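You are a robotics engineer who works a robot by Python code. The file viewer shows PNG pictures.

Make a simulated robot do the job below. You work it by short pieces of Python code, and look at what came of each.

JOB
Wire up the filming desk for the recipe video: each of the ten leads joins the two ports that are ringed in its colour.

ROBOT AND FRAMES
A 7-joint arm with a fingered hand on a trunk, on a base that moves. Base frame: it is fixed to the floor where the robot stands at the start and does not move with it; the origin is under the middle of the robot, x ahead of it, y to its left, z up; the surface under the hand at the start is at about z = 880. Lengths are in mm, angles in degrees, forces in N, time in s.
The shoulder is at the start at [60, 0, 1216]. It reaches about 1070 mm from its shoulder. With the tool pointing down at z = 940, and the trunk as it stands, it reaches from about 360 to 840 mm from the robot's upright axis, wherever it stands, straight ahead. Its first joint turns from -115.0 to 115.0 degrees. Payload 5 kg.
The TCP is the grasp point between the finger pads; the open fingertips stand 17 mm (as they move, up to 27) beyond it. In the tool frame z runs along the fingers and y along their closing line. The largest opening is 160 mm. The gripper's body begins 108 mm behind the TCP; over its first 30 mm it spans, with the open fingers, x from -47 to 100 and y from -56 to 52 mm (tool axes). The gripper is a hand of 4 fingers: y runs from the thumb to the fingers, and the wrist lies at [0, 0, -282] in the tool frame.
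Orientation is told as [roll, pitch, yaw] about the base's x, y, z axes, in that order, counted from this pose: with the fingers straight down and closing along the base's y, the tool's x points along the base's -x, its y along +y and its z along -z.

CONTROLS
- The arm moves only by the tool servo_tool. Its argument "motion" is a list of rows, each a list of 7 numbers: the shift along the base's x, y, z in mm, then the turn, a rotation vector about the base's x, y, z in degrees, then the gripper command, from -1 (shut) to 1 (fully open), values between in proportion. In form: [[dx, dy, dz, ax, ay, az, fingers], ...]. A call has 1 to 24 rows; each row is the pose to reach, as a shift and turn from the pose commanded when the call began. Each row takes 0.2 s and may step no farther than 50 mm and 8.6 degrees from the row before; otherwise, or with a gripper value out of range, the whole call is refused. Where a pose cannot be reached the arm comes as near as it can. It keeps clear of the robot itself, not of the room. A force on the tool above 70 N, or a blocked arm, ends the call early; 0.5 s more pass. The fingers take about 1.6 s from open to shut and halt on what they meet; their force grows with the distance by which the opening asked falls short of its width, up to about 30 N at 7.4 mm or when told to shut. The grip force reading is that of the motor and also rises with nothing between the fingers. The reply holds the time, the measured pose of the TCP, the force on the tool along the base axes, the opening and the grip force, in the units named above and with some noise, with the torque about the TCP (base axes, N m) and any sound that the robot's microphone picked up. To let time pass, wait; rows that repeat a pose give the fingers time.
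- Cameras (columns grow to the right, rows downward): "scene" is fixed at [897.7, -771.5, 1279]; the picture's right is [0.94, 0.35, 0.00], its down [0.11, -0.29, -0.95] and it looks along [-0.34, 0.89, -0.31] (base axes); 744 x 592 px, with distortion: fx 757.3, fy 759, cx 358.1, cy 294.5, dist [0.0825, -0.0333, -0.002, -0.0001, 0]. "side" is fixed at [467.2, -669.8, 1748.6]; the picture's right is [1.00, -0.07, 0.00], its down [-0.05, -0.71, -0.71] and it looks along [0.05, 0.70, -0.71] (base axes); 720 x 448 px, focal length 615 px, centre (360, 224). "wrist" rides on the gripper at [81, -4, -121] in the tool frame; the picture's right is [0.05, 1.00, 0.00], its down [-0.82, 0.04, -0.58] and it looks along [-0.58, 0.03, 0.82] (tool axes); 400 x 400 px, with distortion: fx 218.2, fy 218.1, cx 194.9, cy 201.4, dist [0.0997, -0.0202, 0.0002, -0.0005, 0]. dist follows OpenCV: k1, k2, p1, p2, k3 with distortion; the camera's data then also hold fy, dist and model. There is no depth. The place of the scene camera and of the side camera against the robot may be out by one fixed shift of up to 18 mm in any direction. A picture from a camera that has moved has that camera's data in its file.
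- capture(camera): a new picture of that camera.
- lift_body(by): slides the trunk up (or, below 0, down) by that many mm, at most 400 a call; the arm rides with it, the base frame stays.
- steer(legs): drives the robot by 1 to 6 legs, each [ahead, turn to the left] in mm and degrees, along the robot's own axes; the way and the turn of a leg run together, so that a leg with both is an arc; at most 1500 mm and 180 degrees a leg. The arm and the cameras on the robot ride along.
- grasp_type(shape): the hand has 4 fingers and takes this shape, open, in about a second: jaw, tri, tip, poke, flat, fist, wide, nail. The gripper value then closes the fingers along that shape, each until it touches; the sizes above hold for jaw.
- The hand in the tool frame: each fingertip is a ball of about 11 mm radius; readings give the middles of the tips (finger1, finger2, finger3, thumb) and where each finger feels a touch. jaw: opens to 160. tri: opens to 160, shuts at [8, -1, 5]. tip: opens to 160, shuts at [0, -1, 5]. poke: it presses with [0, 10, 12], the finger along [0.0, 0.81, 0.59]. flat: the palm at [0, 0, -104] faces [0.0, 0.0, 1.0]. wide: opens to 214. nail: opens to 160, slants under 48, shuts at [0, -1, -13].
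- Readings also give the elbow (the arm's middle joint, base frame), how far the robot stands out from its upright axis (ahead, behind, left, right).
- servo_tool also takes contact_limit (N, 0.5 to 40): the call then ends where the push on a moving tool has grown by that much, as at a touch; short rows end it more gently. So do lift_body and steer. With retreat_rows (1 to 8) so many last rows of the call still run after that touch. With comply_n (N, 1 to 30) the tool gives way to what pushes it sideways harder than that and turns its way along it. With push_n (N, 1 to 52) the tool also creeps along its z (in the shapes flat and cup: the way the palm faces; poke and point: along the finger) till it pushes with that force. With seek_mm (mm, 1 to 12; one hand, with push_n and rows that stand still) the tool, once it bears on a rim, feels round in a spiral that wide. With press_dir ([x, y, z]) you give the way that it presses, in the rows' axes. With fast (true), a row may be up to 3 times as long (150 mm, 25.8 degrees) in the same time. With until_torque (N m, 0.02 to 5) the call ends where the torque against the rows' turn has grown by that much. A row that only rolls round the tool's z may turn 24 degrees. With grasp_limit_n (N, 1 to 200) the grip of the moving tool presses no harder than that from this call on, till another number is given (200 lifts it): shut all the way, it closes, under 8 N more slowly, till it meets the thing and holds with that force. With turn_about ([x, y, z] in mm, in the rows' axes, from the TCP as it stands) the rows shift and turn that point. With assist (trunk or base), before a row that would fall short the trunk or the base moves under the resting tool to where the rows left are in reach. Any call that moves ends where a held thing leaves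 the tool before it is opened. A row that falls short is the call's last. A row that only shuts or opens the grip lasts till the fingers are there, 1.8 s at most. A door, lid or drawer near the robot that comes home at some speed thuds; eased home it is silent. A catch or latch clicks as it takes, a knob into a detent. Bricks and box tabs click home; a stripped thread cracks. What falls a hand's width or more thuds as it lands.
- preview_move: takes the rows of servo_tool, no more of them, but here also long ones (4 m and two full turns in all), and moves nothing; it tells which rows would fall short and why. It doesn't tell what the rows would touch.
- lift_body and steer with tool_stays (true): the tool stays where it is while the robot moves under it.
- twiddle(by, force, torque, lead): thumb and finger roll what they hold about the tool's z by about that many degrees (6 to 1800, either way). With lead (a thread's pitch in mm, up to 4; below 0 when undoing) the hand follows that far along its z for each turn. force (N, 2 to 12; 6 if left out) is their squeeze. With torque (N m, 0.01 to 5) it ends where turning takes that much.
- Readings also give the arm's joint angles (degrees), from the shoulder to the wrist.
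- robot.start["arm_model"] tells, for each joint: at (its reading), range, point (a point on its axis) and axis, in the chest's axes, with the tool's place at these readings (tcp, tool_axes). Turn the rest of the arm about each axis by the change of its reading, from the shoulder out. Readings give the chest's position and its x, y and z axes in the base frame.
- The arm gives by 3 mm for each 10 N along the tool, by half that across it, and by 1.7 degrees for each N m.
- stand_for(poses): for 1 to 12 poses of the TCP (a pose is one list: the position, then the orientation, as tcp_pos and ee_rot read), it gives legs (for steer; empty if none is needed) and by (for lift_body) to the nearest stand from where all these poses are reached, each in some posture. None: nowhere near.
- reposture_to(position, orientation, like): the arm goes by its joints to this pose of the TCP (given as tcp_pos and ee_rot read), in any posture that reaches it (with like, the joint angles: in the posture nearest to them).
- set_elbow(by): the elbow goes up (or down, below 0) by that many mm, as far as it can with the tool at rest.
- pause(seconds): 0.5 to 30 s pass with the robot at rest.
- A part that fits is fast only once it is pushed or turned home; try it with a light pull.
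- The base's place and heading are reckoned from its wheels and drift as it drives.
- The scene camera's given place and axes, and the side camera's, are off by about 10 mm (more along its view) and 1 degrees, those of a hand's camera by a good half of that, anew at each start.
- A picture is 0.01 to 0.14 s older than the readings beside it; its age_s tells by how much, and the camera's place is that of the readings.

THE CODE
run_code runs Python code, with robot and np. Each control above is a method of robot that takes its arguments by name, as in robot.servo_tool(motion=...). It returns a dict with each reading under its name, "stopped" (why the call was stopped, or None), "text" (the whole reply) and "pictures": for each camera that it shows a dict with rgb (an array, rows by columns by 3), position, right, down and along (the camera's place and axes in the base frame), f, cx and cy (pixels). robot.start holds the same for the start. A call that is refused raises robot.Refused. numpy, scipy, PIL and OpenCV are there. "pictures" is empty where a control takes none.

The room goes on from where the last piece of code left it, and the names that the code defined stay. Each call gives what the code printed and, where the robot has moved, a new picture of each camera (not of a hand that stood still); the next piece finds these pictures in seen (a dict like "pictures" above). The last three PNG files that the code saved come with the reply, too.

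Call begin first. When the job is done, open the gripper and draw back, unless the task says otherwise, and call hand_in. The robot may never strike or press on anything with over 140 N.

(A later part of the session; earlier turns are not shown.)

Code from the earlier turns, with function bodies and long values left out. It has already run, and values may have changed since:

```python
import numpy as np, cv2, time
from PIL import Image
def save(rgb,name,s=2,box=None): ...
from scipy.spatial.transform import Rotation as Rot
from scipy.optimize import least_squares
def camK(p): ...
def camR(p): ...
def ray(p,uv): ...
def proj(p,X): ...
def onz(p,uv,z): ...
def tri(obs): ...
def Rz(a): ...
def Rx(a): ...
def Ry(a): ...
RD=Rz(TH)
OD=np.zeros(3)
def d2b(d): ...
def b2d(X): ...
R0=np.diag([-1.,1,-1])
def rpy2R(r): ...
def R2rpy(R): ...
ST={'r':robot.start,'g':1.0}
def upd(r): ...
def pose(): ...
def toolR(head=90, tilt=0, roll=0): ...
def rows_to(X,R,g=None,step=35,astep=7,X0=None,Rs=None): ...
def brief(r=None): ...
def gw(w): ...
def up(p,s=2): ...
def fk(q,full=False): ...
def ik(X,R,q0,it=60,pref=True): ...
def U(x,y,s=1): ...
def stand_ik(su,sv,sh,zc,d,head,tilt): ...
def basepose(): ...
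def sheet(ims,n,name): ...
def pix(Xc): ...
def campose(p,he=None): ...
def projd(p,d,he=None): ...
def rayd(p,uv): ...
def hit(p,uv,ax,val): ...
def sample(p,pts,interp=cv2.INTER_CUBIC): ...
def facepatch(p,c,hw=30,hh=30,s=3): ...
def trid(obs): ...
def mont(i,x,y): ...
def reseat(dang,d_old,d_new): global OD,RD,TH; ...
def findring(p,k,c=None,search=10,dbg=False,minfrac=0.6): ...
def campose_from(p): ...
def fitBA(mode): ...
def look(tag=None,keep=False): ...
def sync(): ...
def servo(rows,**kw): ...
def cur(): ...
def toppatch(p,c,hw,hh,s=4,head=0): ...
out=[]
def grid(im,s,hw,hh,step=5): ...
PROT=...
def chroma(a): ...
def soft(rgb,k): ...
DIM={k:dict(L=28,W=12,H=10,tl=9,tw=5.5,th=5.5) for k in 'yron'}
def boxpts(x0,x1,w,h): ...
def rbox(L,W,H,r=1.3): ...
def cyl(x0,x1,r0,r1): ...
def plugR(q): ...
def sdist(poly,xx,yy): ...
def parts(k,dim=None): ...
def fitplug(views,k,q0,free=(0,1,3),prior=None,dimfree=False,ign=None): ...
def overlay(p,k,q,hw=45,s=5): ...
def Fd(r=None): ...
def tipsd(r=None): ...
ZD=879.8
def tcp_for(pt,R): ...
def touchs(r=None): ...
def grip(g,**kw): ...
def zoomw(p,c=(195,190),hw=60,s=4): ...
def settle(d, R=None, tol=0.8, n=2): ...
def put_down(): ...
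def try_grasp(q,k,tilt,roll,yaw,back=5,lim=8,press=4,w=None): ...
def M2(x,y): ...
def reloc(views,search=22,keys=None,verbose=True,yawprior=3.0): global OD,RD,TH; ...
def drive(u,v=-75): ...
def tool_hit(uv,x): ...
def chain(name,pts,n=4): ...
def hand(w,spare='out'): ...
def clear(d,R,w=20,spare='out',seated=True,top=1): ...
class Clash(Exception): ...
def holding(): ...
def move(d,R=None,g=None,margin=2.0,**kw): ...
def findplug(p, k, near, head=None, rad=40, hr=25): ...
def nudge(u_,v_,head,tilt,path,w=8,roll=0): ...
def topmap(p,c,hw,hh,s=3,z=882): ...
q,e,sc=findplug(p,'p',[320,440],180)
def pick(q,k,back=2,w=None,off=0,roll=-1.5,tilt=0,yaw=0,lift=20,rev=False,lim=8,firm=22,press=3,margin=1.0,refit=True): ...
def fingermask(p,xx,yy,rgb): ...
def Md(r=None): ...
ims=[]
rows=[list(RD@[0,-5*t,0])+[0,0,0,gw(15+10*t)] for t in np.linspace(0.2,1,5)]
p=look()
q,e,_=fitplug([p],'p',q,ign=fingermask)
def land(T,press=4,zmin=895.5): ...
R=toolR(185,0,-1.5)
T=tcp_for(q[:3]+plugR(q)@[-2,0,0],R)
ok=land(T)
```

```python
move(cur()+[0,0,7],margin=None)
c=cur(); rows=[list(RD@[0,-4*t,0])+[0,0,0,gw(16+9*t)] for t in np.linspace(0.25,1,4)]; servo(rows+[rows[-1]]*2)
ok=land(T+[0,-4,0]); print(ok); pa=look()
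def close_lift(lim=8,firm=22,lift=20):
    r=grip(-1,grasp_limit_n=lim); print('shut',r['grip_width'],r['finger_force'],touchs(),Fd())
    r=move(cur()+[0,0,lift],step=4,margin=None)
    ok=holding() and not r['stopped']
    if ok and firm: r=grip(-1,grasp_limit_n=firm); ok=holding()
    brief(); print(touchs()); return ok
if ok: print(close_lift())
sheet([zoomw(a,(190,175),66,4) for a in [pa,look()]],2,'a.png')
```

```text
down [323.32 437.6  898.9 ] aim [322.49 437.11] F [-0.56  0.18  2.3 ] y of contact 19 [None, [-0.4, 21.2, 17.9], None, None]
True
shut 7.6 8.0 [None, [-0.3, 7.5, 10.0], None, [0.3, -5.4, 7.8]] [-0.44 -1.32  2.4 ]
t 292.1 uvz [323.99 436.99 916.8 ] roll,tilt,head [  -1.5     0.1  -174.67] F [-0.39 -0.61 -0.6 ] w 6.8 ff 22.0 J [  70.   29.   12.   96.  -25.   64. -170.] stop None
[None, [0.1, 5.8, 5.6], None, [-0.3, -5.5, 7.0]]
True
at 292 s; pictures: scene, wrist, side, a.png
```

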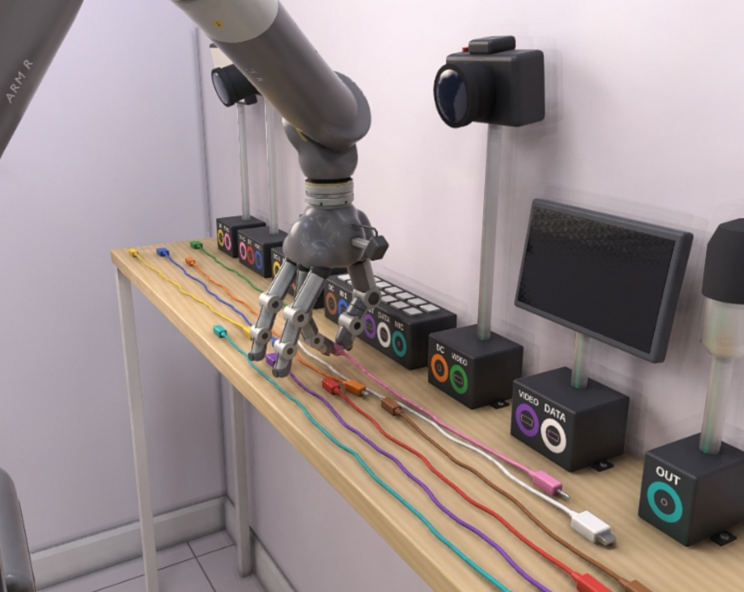

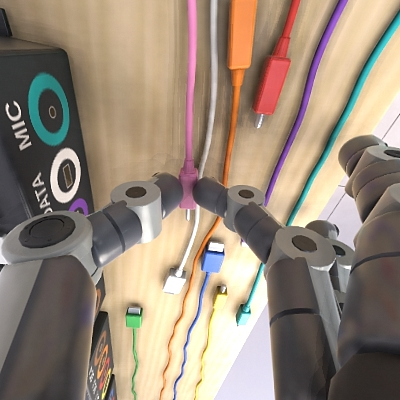

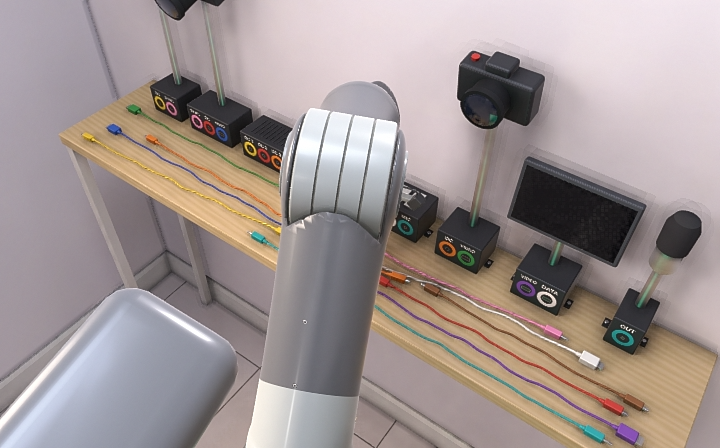

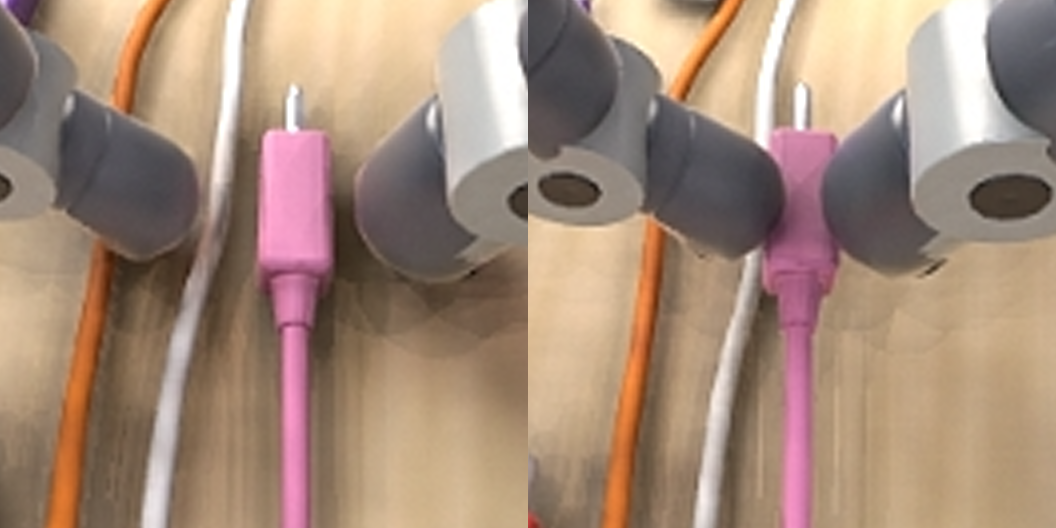

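```python
move([324,440,1020],toolR(180,0,0),step=20); brief()
s1=robot.capture(camera='scene')['pictures']['scene']['rgb']
r=upd(robot.lift_body(by=150)); sync(); brief()
s2=robot.capture(camera='scene')['pictures']['scene']['rgb']
move([310,440,1290],step=20); brief(); print(touchs())
Image.fromarray(np.hstack([s1[100:,100:],s2[100:,100:]])).save('a.png')
```

```text
t 293.8 uvz [ 323.14  440.23 1017.4 ] roll,tilt,head [  0.1   -0.1  179.83] F [-0.01 -0.14 -0.9 ] w 6.8 ff 22.0 J [  72.   25.   13.   86.  -30.   82. -173.] stop None
t 296.2 uvz [ 323.93  440.39 1167.  ] roll,tilt,head [  0.    -0.   179.83] F [-0.3  -0.26  0.3 ] w 6.8 ff 22.2 J [  72.   25.   14.   87.  -30.   82. -172.] stop None
t 298.3 uvz [ 310.07  439.79 1291.2 ] roll,tilt,head [  0.    -0.   179.83] F [-0.3  0.8 -0.4] w 6.7 ff 22.1 J [  92.   29.   49.   71.  -56.  108. -173.] stop None
[None, [0.0, 6.2, 6.5], None, [-0.5, -6.6, 7.2]]
at 298 s; pictures: scene, wrist, side, a.png
```

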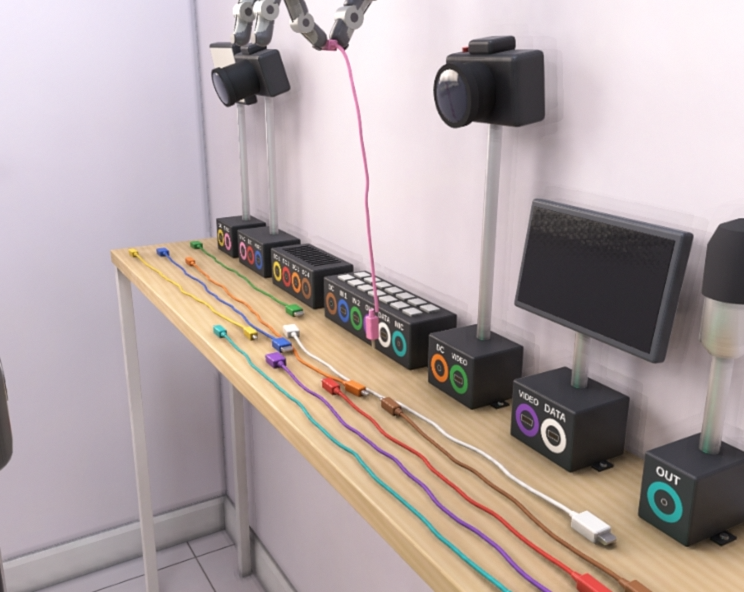

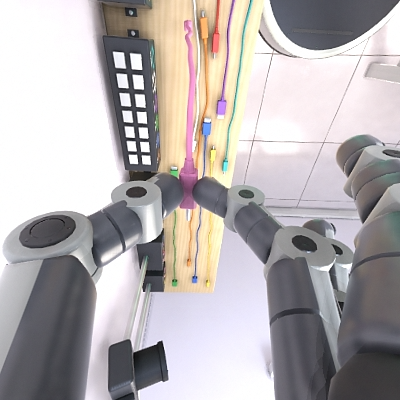

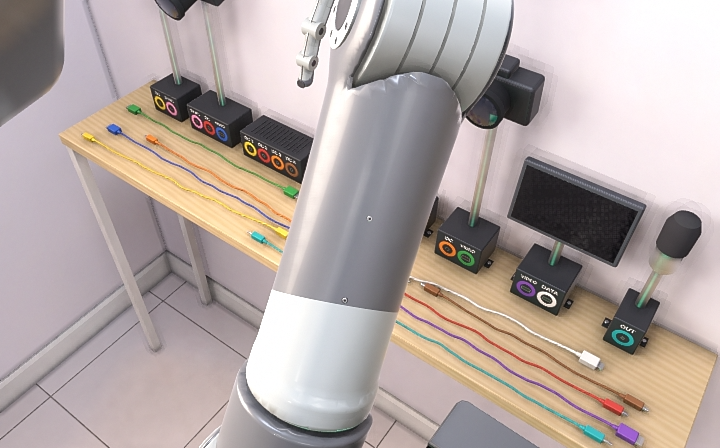

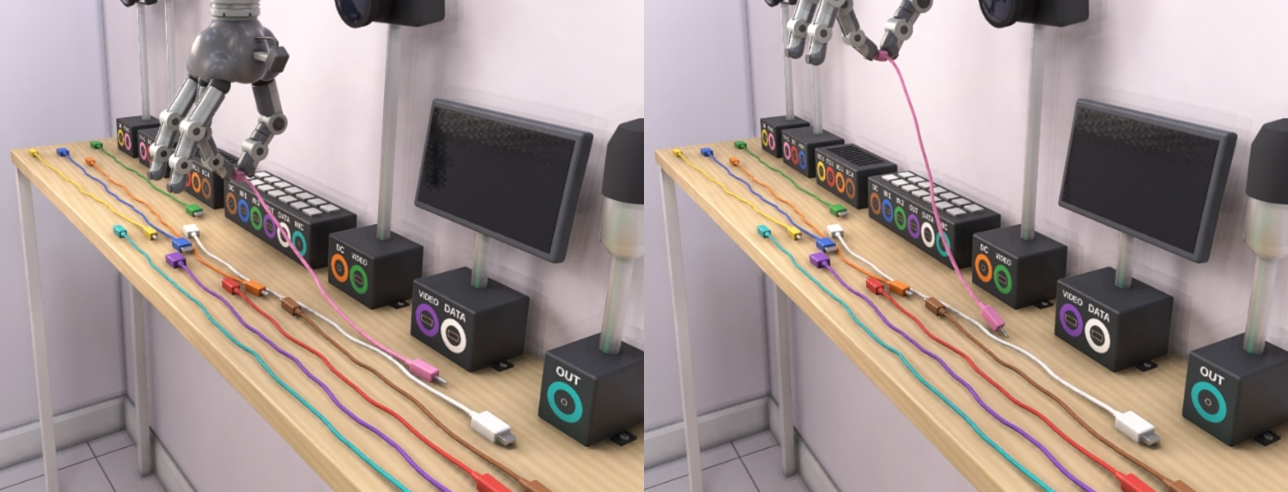

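```python
move([290,360,1290],toolR(175,0),step=10); 
r=upd(robot.steer(legs=[[290,0]])); sync(); brief(); print(np.array(basepose()))
upd(robot.pause(seconds=3))
p=look(); reloc(p)
Image.fromarray(up(p,2)).save('a.png')
```

```text
t 305.7 uvz [  -6.06  369.5  1291.8 ] roll,tilt,head [  0.    -0.   174.93] F [ 0.47  0.68 -0.6 ] w 6.7 ff 22.1 J [  95.   19.   53.   84.  -47.  102. -161.] stop None
[344.25 -68.31 178.63]
reloc: too few rings 0
at 309 s; pictures: scene, wrist, side, a.png
```

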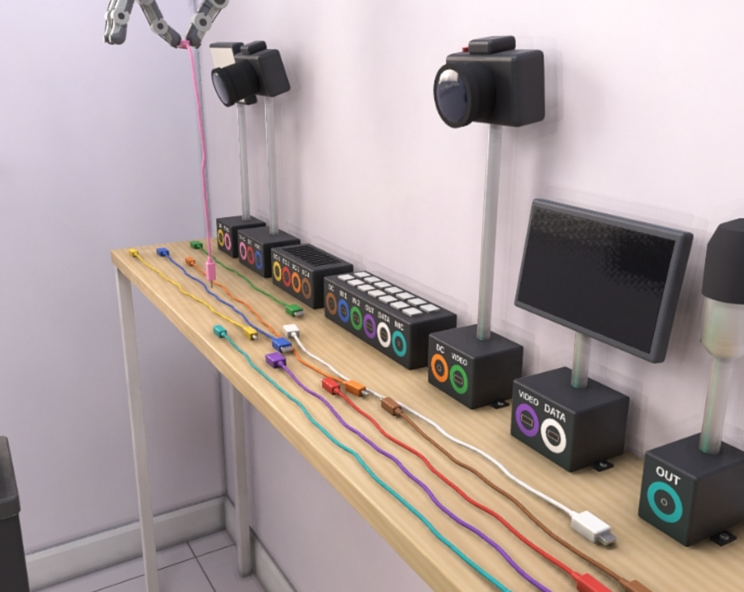

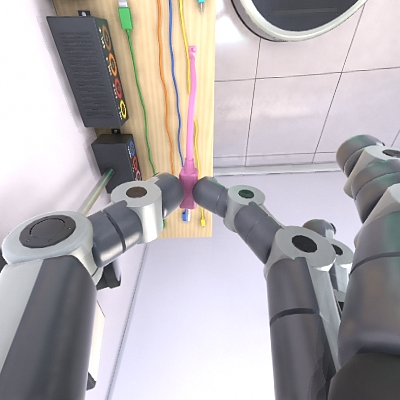

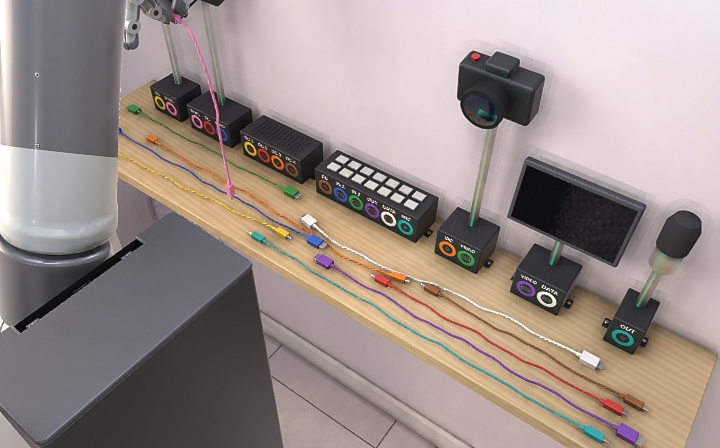

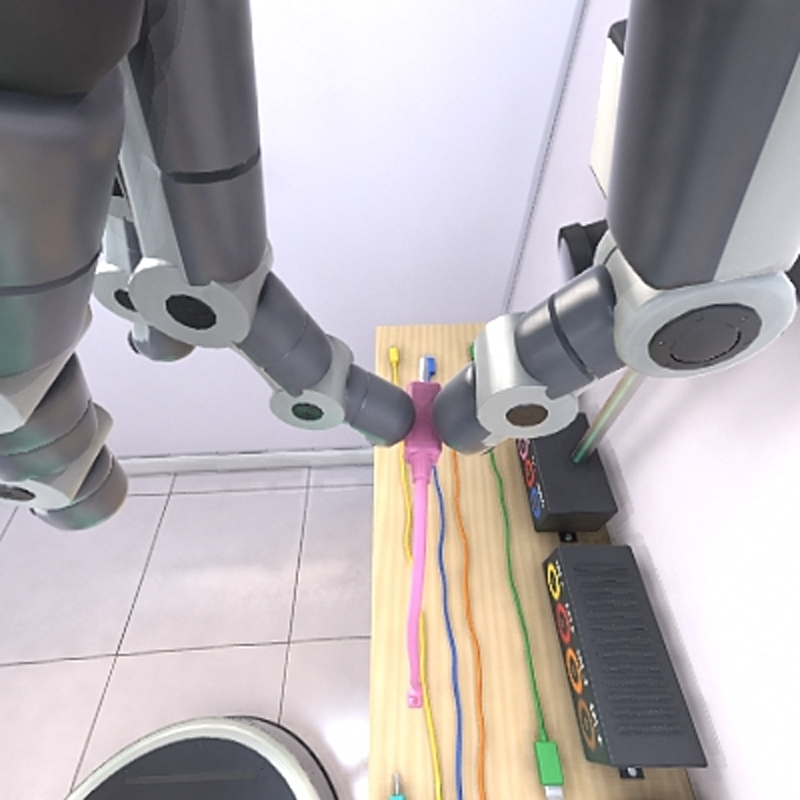

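```python
for n,uv,z in [('edge',(370,780),880),('edge',(373,560),880),('corner',(376,327),880),('green',(547,760),889),('teal tip',(395,775),886),('yellowL',(393,354),889),('hang',(415,700),950),('yellow cord',(427,700),882)]: print(n,hit(p,U(*uv,2),2,z))
print(hit(out[2],U(100,1525-800,2),2,880) if 0 else '')
```

```text
edge [109.13 325.64 880.  ]
edge [-72.26 324.83 880.  ]
corner [-445.95  324.84  880.  ]
green [100.06 481.46 889.  ]
teal tip [106.46 347.78 886.  ]
yellowL [-378.05  352.39  889.  ]
hang [ 58.22 366.97 950.  ]
yellow cord [ 56.67 379.06 882.  ]
at 309 s; pictures: none, as the robot has not moved
```

```python
OD=OD+RD@np.array([-6,1.5,0])
m=soft(p['rgb'],'y'); ys,xs=np.nonzero(m>0.6); Y=np.array([hit(p,(x,y),2,882) for x,y in zip(xs,ys)]); Y=Y[(Y[:,1]<400)&(Y[:,1]>330)]
print([(u_,np.median(Y[abs(Y[:,0]-u_)<25,1]).round()) for u_ in range(-350,150,50) if (abs(Y[:,0]-u_)<25).any()])
move([20,351,1270],toolR(180,0),step=5); upd(robot.pause(seconds=3))
p=look(); s1=robot.capture(camera='scene')['pictures']['scene']['rgb']
move([5,351,1240],step=5); move([-40,350,1205],step=8); brief()
p2=look()
sheet([up(p,1.5),up(p2,1.5)],2,'a.png')
```

```text
[(-350, np.float64(353.0)), (-150, np.float64(363.0)), (0, np.float64(377.0)), (50, np.float64(377.0)), (100, np.float64(383.0))]
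t 317.7 uvz [ -41.08  349.23 1205.6 ] roll,tilt,head [   0.      0.1  -179.77] F [-0.45 -0.4   0.4 ] w 7.2 ff 21.7 J [  90.   23.   52.   93.  -44.   87. -152.] stop None
at 318 s; pictures: scene, wrist, side, a.png
```

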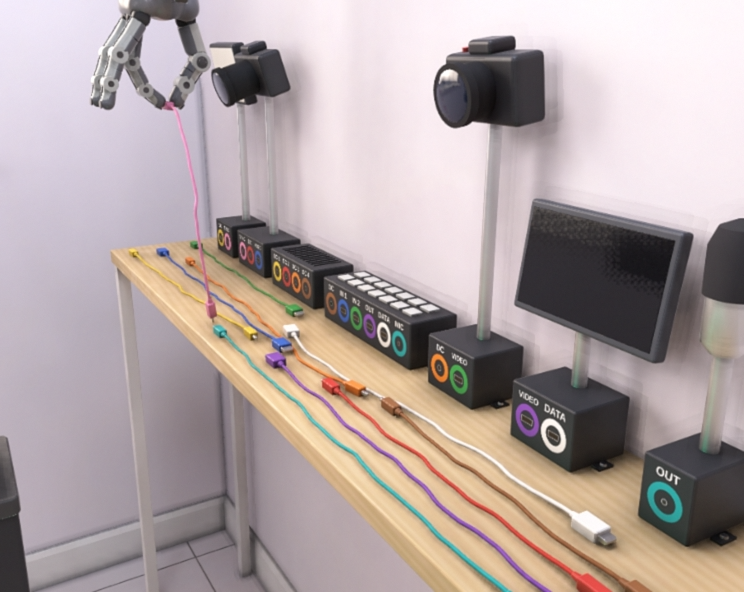

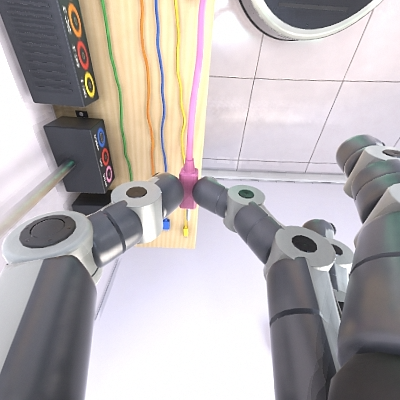

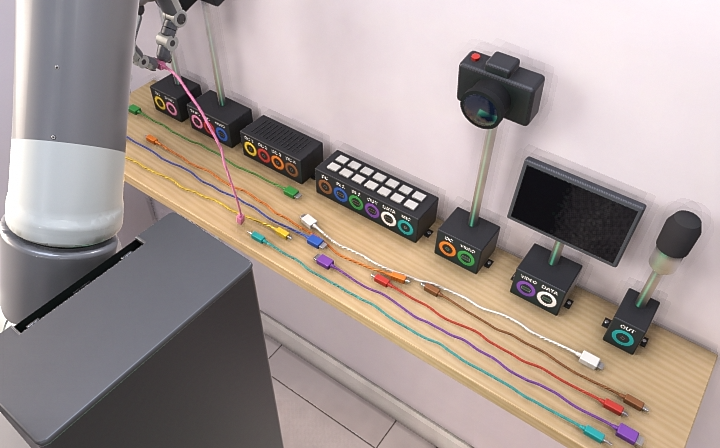

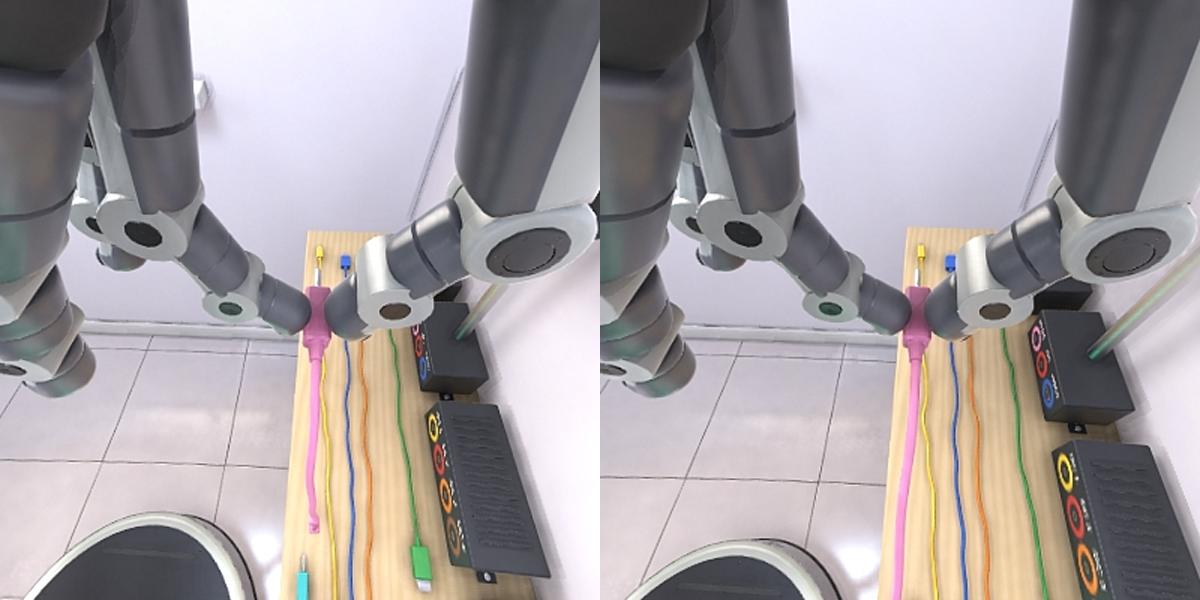

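```python
for d in [(-110,348,1170),(-185,346,1110),(-240,344,1030),(-275,342,955),(-288,341,915)]: move(d,step=12)
brief(); p=look(); reloc(p)
print([hit(p,U(*uv,2),2,880) for uv in [(300,790)]])
Image.fromarray(up(p,2)).save('a.png')
```

```text
SHORT 4.0 0.3
STOP stopped in row 2: the held thing left the tool; the commanded pose is now the measured one
t 327.7 uvz [-277.23  342.9   947.8 ] roll,tilt,head [  -0.1     0.1  -179.77] F [ 0.76 -0.26  0.9 ] w 0.0 ff 14.0 J [  55.   62.   40.   65.  -61.   76. -128.] stop stopped in row 2: the held thing left the tool; the commanded pose is now the measured one
reloc: too few rings 0
[array([-182.18,  310.11,  880.  ])]
at 328 s; pictures: scene, wrist, side, a.png
```

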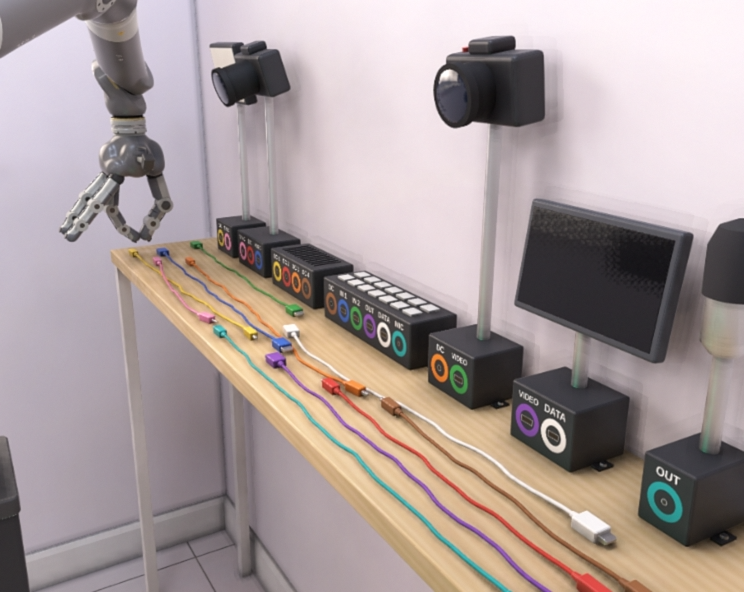

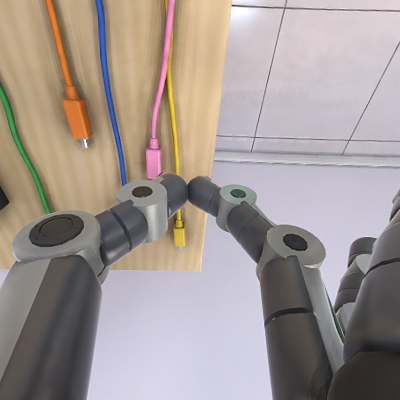

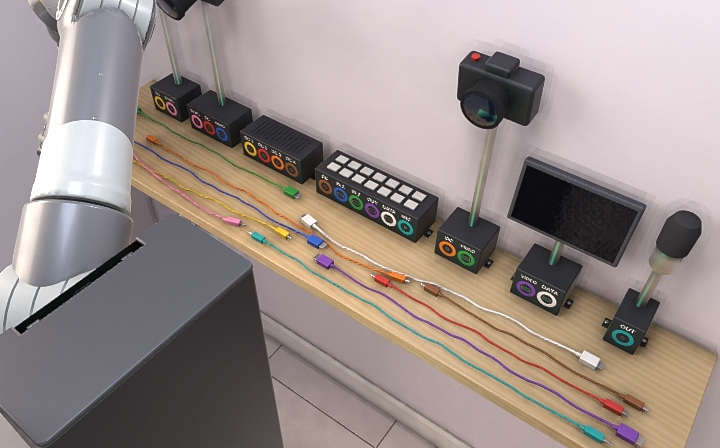

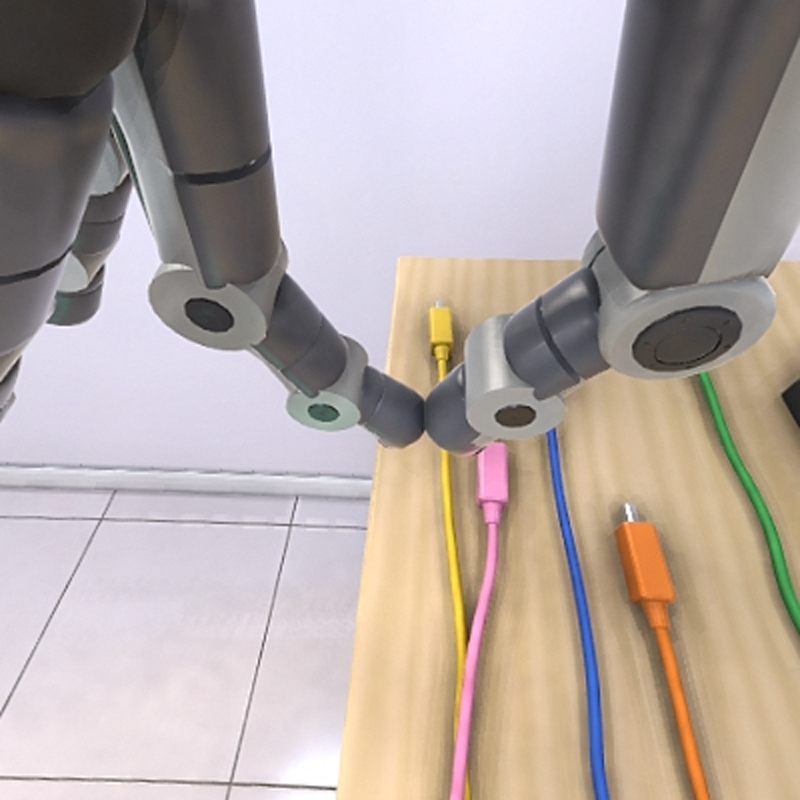

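```python
grip(gw(100),grasp_limit_n=200); move([-230,380,1010],toolR(130,0)); r=upd(robot.lift_body(by=-150,tool_stays=True)); sync(); brief()
move([-230,420,1080],toolR(90,-5),g=1.0); p=look(); reloc(p); m1=topmap(p,[-230,420],220,110,1.7)
move([30,420,1080],toolR(90,-5)); p=look(); reloc(p); m2=topmap(p,[30,420],220,110,1.7)
drive(500); move([210,445,990],toolR(90,-8),g=gw(110)); p=look(); reloc(p)
q,e,sc=findplug(p,'w',[186,437],165); print(q,e,sc)
sheet([m1,m2],2,'a.png'); sheet([topmap(p,[200,430],100,62,3.6)[:450,:720],cv2.resize(overlay(p,'w',q,45,5),(450,450))[:447].repeat(1,0)][:1],1,'b.png'); Image.fromarray(overlay(p,'w',q,40,5)).save('c.png')
```

```text
t 333.8 uvz [-232.08  380.61 1010.3 ] roll,tilt,head [  0.     0.2  129.83] F [ 0.04  0.56 -0.6 ] w 97.9 ff 0.0 J [ 56.  47.  35.  57. -56.  99. -99.] stop None
Traceback (most recent call last):
  File "code48", line 3, in <module>
    move([-230,420,1080],toolR(90,-5),g=1.0); p=look(); reloc(p); m1=topmap(p,[-230,420],220,110,1.7)
    ~~~~^^^^^^^^^^^^^^^^^^^^^^^^^^^^^^^^^^^^
  File "code33", line 43, in move
    if c[0]<min(margin,st-0.3): raise Clash((round(t,2),c))
                                ^^^^^^^^^^^^^^^^^^^^^^^^^^^
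Clash: (np.float64(1.0), (1.9, 'palm', 'lens1'))
at 334 s; pictures: scene, wrist, side
```

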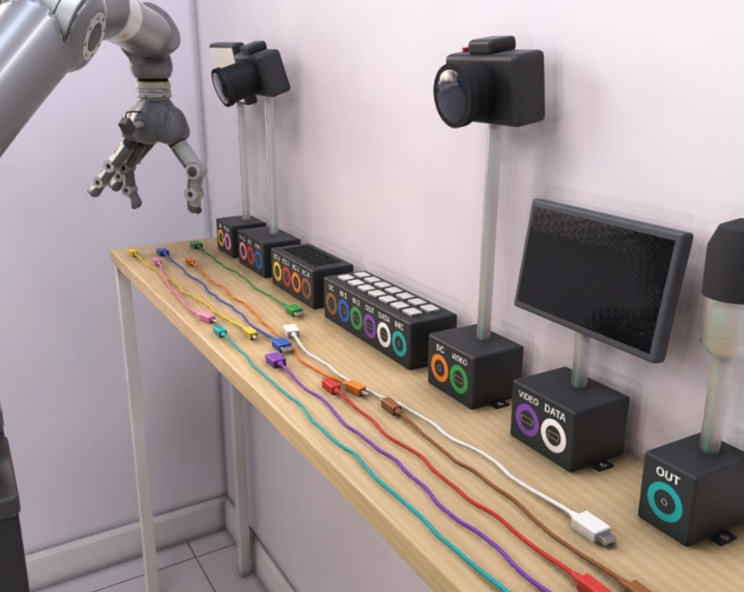

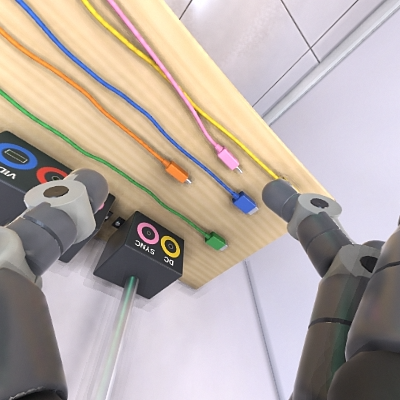

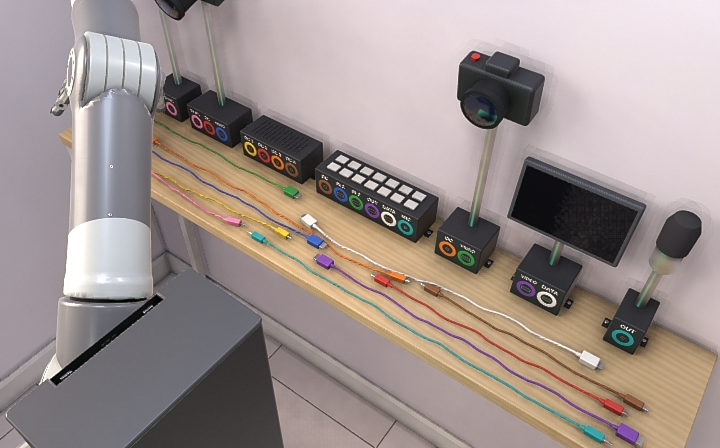

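```python
move([-230,385,1060],toolR(90,0),g=1.0); p=look(); reloc(p); m1=topmap(p,[-230,420],220,110,2)
move([30,385,1060],toolR(90,0)); p=look(); reloc(p); m2=topmap(p,[30,420],220,110,2)
drive(500); move([210,445,990],toolR(90,-8),g=gw(110)); p=look(); reloc(p)
q,e,sc=findplug(p,'w',[186,437],165); print(q,e,sc)
sheet([m1,m2],2,'a.png'); Image.fromarray(np.hstack([topmap(p,[200,430],100,50,4)[:400],overlay(p,'w',q,40,5)])).save('c.png')
```

```text
reloc [-0.06 -0.11  0.21] ['yL', 'pL', 'pC', 'rC', 'bC'] rms 0.09 base [348.39 -71.69 178.42]
reloc [ 0.54 -1.81 -0.04] ['pL', 'rC', 'bC', 'yP', 'rP', 'oP', 'nP', 'nS', 'bS'] rms 0.1 base [348.22 -69.67 178.47]
reloc [1.09 1.09 0.03] ['rP', 'nS', 'bS', 'gS', 'vS'] rms 0.23 base [499.09 -76.08 178.24]
[189.37 435.98 885.45 168.75   0.     0.  ] 0.14889457520777022 0.8978446
at 340 s; pictures: scene, wrist, side, a.png, c.png
```

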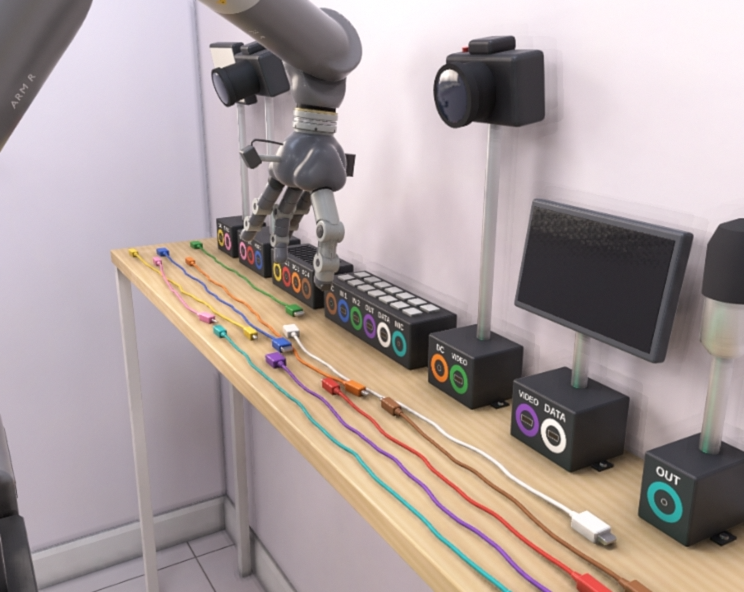

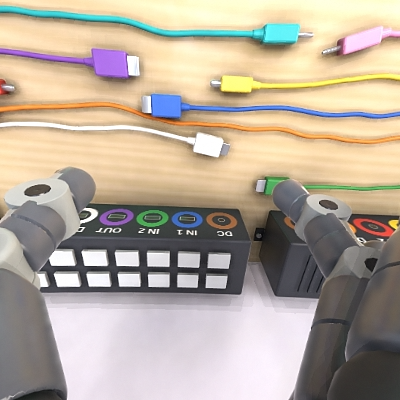

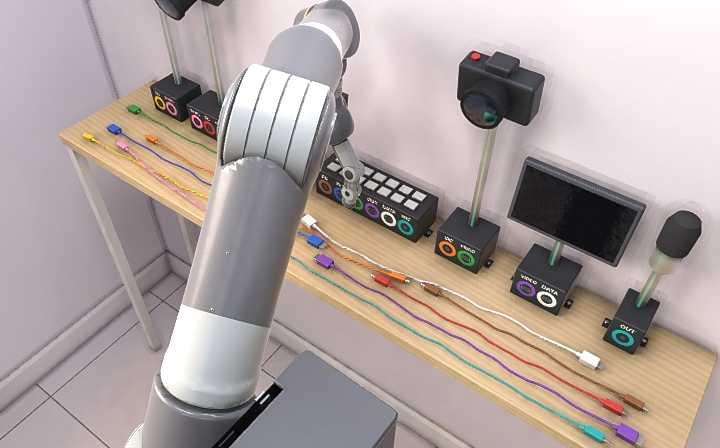

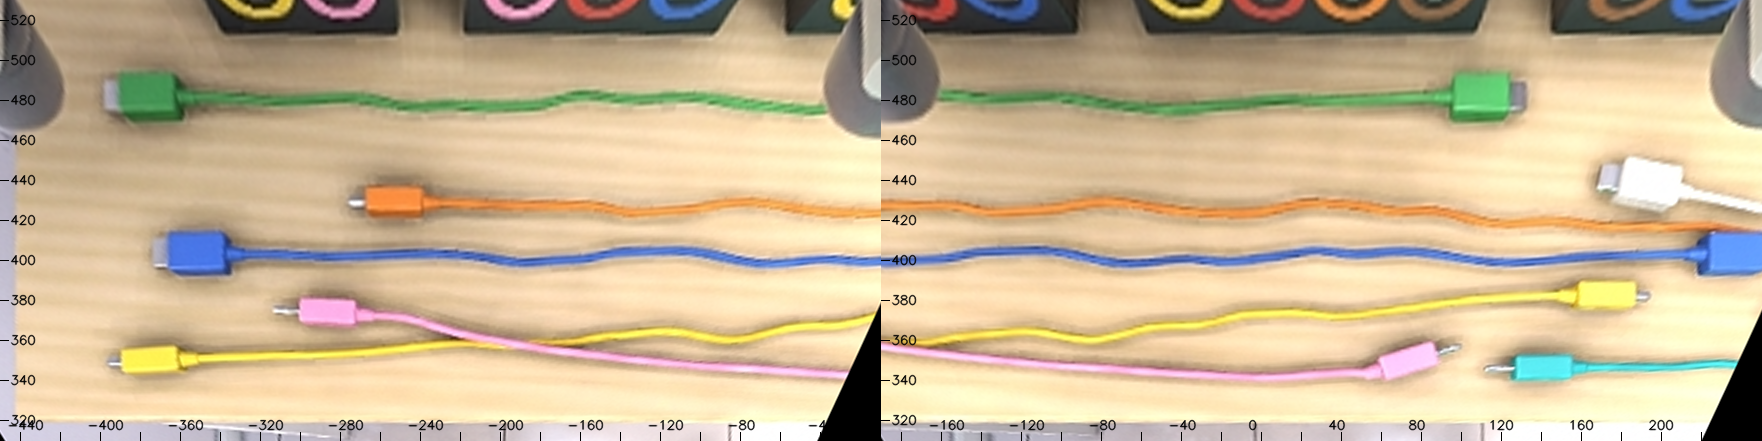

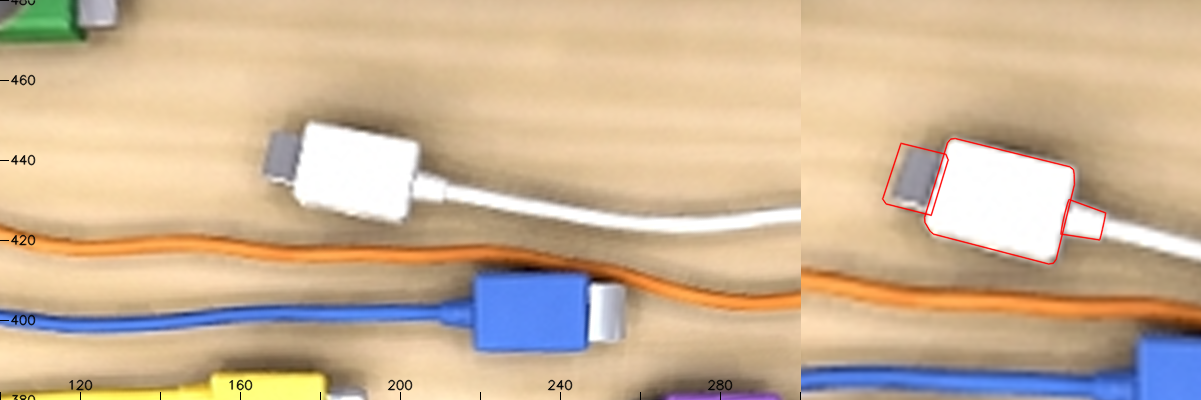

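```python
def hover(q,k,back,w,off=0,roll=-1,tilt=0,yaw=0,rev=False,margin=1.0):
    def geo(q):
        R=toolR(q[3]+yaw+(180 if rev else 0),tilt,roll); gp=q[:3]+plugR(q)@[-back,0,0]+RD.T@R[:,1]*off; return R,tcp_for(gp,R)
    R,T=geo(q)
    if abs(ST['r']['grip_width']-w)>2.5 or ST['r']['finger_force']>1: grip(gw(w),grasp_limit_n=200)
    move([T[0],T[1],max(cur()[2],930)],R,margin=margin); move([T[0],T[1],914],margin=margin); settle([T[0],T[1],914])
    p=look(); q2,e,_=fitplug([p],k,q,ign=fingermask); d=plugR(q).T@(q2[:3]-q[:3]); print('refit',d,round(q2[3]-q[3],1),round(e,2))
    if np.linalg.norm(d)<5 and e<0.3: q=q.copy();q[:3]+=plugR(q)@[d[0]*0.7,d[1],0];q[3]+=0.5*(q2[3]-q[3])
    R,T=geo(q); move([T[0],T[1],910],R,margin=margin); return q,T,p
def totool(p,q):
    Rt=RD.T@p['R']; return Rt.T@(q[:3]-b2d(p['X'])),Rt.T@plugR(q)
def fromtool(p,g):
    Rt=RD.T@p['R']; e=Rot.from_matrix(Rt@g[1]).as_euler('xyz',degrees=True); return np.r_[b2d(p['X'])+Rt@g[0],e[2],-e[1],e[0]]
def gdesc(g):
    e=Rot.from_matrix(R0@g[1]).as_euler('xyz',degrees=True); return 'centre(tool) %s yaw %.1f pitchup %.1f roll %.1f'%(g[0].round(2),e[2],-e[1],e[0])
def inhand(p,k,g0,sp=4,sz=0.7,sx=1.5):
    q0=fromtool(p,g0)
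    piv=g0[1].T@(np.array([0,0,g0[0][2]])-g0[0])     # point of the plug under the pinch
    def prior(q):
        g=totool(p,q); a=g[0]+g[1]@piv; dr=Rot.from_matrix(g0[1].T@g[1]).as_rotvec(degrees=True)
        return 0.6*np.array([a[0]/sx,(a[2]-g0[0][2])/sz,dr[0]/2.5,dr[1]/sp,dr[2]/8])
    q,e,_=fitplug([p],k,q0,free=range(6),prior=prior,ign=fingermask)
    return totool(p,q),q,e
grip(gw(30)); move([200,425,985],toolR(140,0))
q,T,p=hover(q,'w',back=8.5,w=30,off=3,yaw=5,roll=-1.5)
ok=land(T); pa=look(); print(ok)
qa,e,_=fitplug([pa],'w',q,ign=fingermask); g0=totool(pa,qa); print(qa,gdesc(g0))
sheet([overlay(p,'w',q,50,4),overlay(pa,'w',qa,50,4)],2,'a.png')
```

```text
refit [ 4.26 -0.97  0.  ] -0.0 0.28
down [196.93 433.82 898.5 ] aim [194.6  432.44] F [ 0.38 -0.73  4.8 ] y of contact 29 [None, [-0.6, 23.2, 17.8], None, None]
True
[185.22 438.09 885.45 168.04   0.     0.  ] centre(tool) [-12.63  -2.98  13.42] yaw -5.4 pitchup 0.1 roll 1.0
at 354 s; pictures: scene, wrist, side, a.png
```

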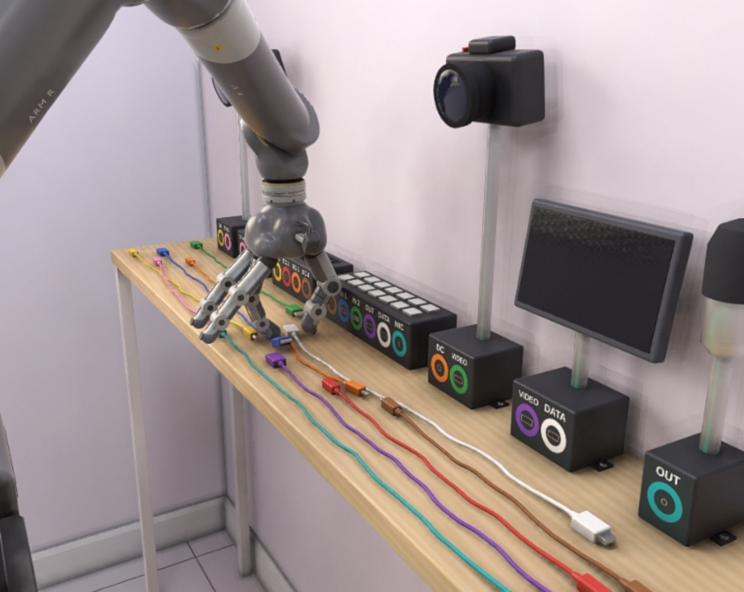

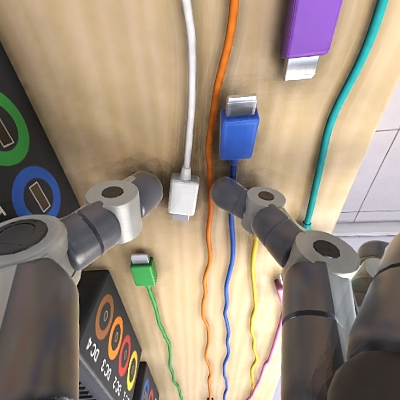

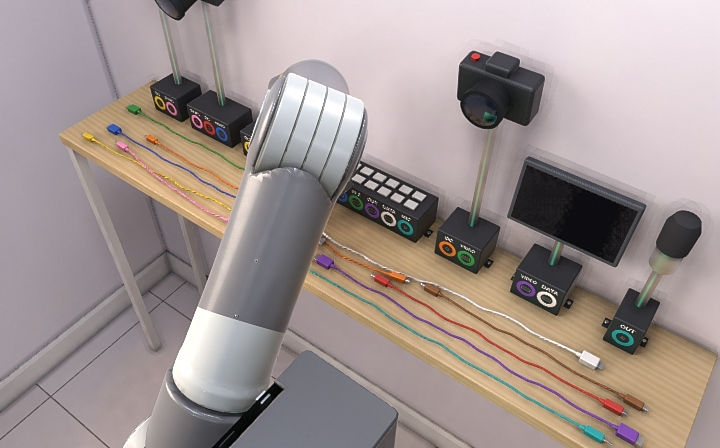

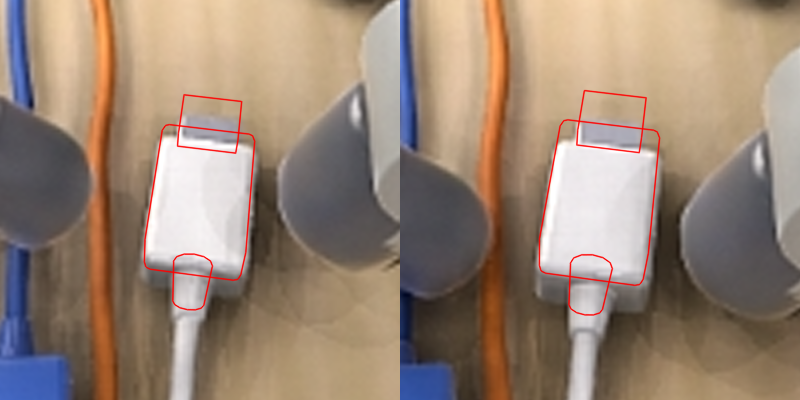

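```python
PROT['w']=[(255,255,252),(200,192,186),(180,172,162),(165,160,172)]
def soft(rgb,k):
    c=chroma(rgb)
    def dist(L): return np.min([np.linalg.norm(c-chroma(q),axis=-1) for q in L],0)
    dk=dist(PROT[k]); others=[q for n,L in PROT.items() if n!=k and not(k=='w' and n=='grey') and not(k!='w' and n=='w') for q in L]
    if k in 'on': others=[q for n,L in PROT.items() if n not in('o','n','w') for q in L]
    db=dist(others); m=np.clip((db/(db+dk+1e-6)-0.3)/0.4,0,1)
    a=np.asarray(rgb,float)
    return m*(np.clip((a.min(-1)-70)/25,0,1) if k=='w' else np.clip((a.max(-1)-35)/25,0,1))
def fitplug(views,k,q0,free=(0,1,3),prior=None,dimfree=False,ign=None):
    q0=np.array(q0,float);free=list(free);npart=3 if k=='w' else 2;A=parts(k)
    for rep in range(2):
        W_=[]
        for p in views:
            PP=[projd(p,a@plugR(q0).T+q0[:3]) for a in A]
            allp=np.vstack(PP[:npart]);x0,y0=np.maximum(np.floor(allp.min(0))-9,0).astype(int);x1,y1=np.minimum(np.ceil(allp.max(0))+10,400).astype(int)
            yy,xx=np.mgrid[y0:y1,x0:x1].astype(float);m=soft(p['rgb'][y0:y1,x0:x1],k)
            sh=sdist(PP[0],xx,yy);sa=np.min([sdist(a,xx,yy) for a in PP[:npart]],0)
            w=(sa<(8 if rep==0 else 3))&(sa>(-9 if rep==0 else -3))&((sdist(PP[3],xx,yy)>0)|(sh<2))
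            if ign is not None: w&=~ign(p,xx,yy,p['rgb'][y0:y1,x0:x1])
            W_.append((p,xx[w],yy[w],m[w]))
        def f(x):
            q=q0.copy();q[free]=x;R=plugR(q);res=[]
            for p,xx,yy,m in W_:
                sd=np.min([sdist(projd(p,a@R.T+q[:3]),xx,yy) for a in A[:npart]],0)
                res.append(1/(1+np.exp(np.clip(sd/(1.0 if rep==0 else 0.4),-30,30)))-m)
            if prior is not None: res.append(prior(q))
            return np.concatenate(res)
        s=least_squares(f,q0[free],loss='soft_l1',f_scale=0.3,max_nfev=40);q0[free]=s.x
    return q0,float(np.sqrt(np.mean(s.fun**2))),None
qa,e,_=fitplug([pa],'w',[189.4,436,885.45,168.7,0,0],ign=fingermask); g0=totool(pa,qa); print(qa,e,gdesc(g0))
qb,e,_=fitplug([p],'w',[189.4,436,885.45,168.7,0,0],ign=fingermask); print(qb,e)
sheet([overlay(p,'w',qb,50,4),overlay(pa,'w',qa,50,4)],2,'a.png')
```

```text
[189.93 437.4  885.45 168.72   0.     0.  ] 0.2579516755987241 centre(tool) [-7.87 -2.83 13.44] yaw -4.7 pitchup 0.1 roll 1.0
[189.6  437.03 885.45 168.71   0.     0.  ] 0.24074004196344392
at 354 s; pictures: a.png
```

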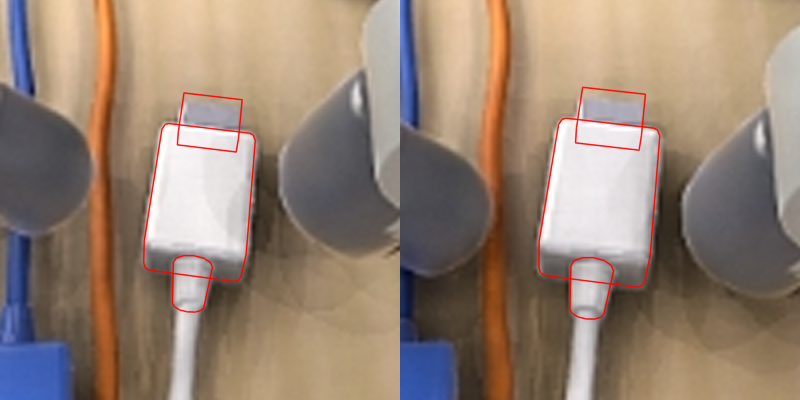

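```python
DIM['w']['tl']=9
ok=close_lift(lim=8,firm=12,lift=22); ims=[]
if ok:
    g=(g0[0]*[1,0,1],g0[1])
    for i in range(3):
        p=look(); g1,q1,e=inhand(p,'w',g); print(gdesc(g1),round(e,2),touchs(),ST['r']['grip_width']); ims.append(overlay(p,'w',q1,40,5))
        if i<2: upd(robot.pause(seconds=6))
    sheet(ims,3,'a.png')
```

```text
shut 18.0 7.7 [None, [0.0, 11.5, 8.7], None, [-1.3, -13.5, 9.3]] [ 0.08 -0.86  2.9 ]
t 357.2 uvz [193.98 431.11 919.4 ] roll,tilt,head [ -1.2   -0.3  173.54] F [ 0.6  -0.54  0.4 ] w 16.0 ff 11.9 J [  93.   32.   41.   98.  -44.   68. -147.] stop None
[None, [0.7, 8.4, 5.9], None, [0.8, -9.8, 6.9]]
centre(tool) [-7.51 -0.62 12.43] yaw -2.0 pitchup -2.6 roll 1.0 0.16 [None, [0.7, 8.4, 5.9], None, [0.8, -9.8, 6.9]] 16.0
centre(tool) [-7.49 -0.63 12.43] yaw -2.0 pitchup -2.5 roll 0.9 0.16 [None, [0.1, 8.5, 5.0], None, [0.0, -9.7, 6.4]] 16.2
centre(tool) [-7.51 -0.63 12.45] yaw -2.0 pitchup -2.4 roll 1.0 0.16 [None, [-0.8, 8.5, 6.5], None, [0.4, -8.9, 7.0]] 16.2
at 369 s; pictures: scene, wrist, side, a.png
```

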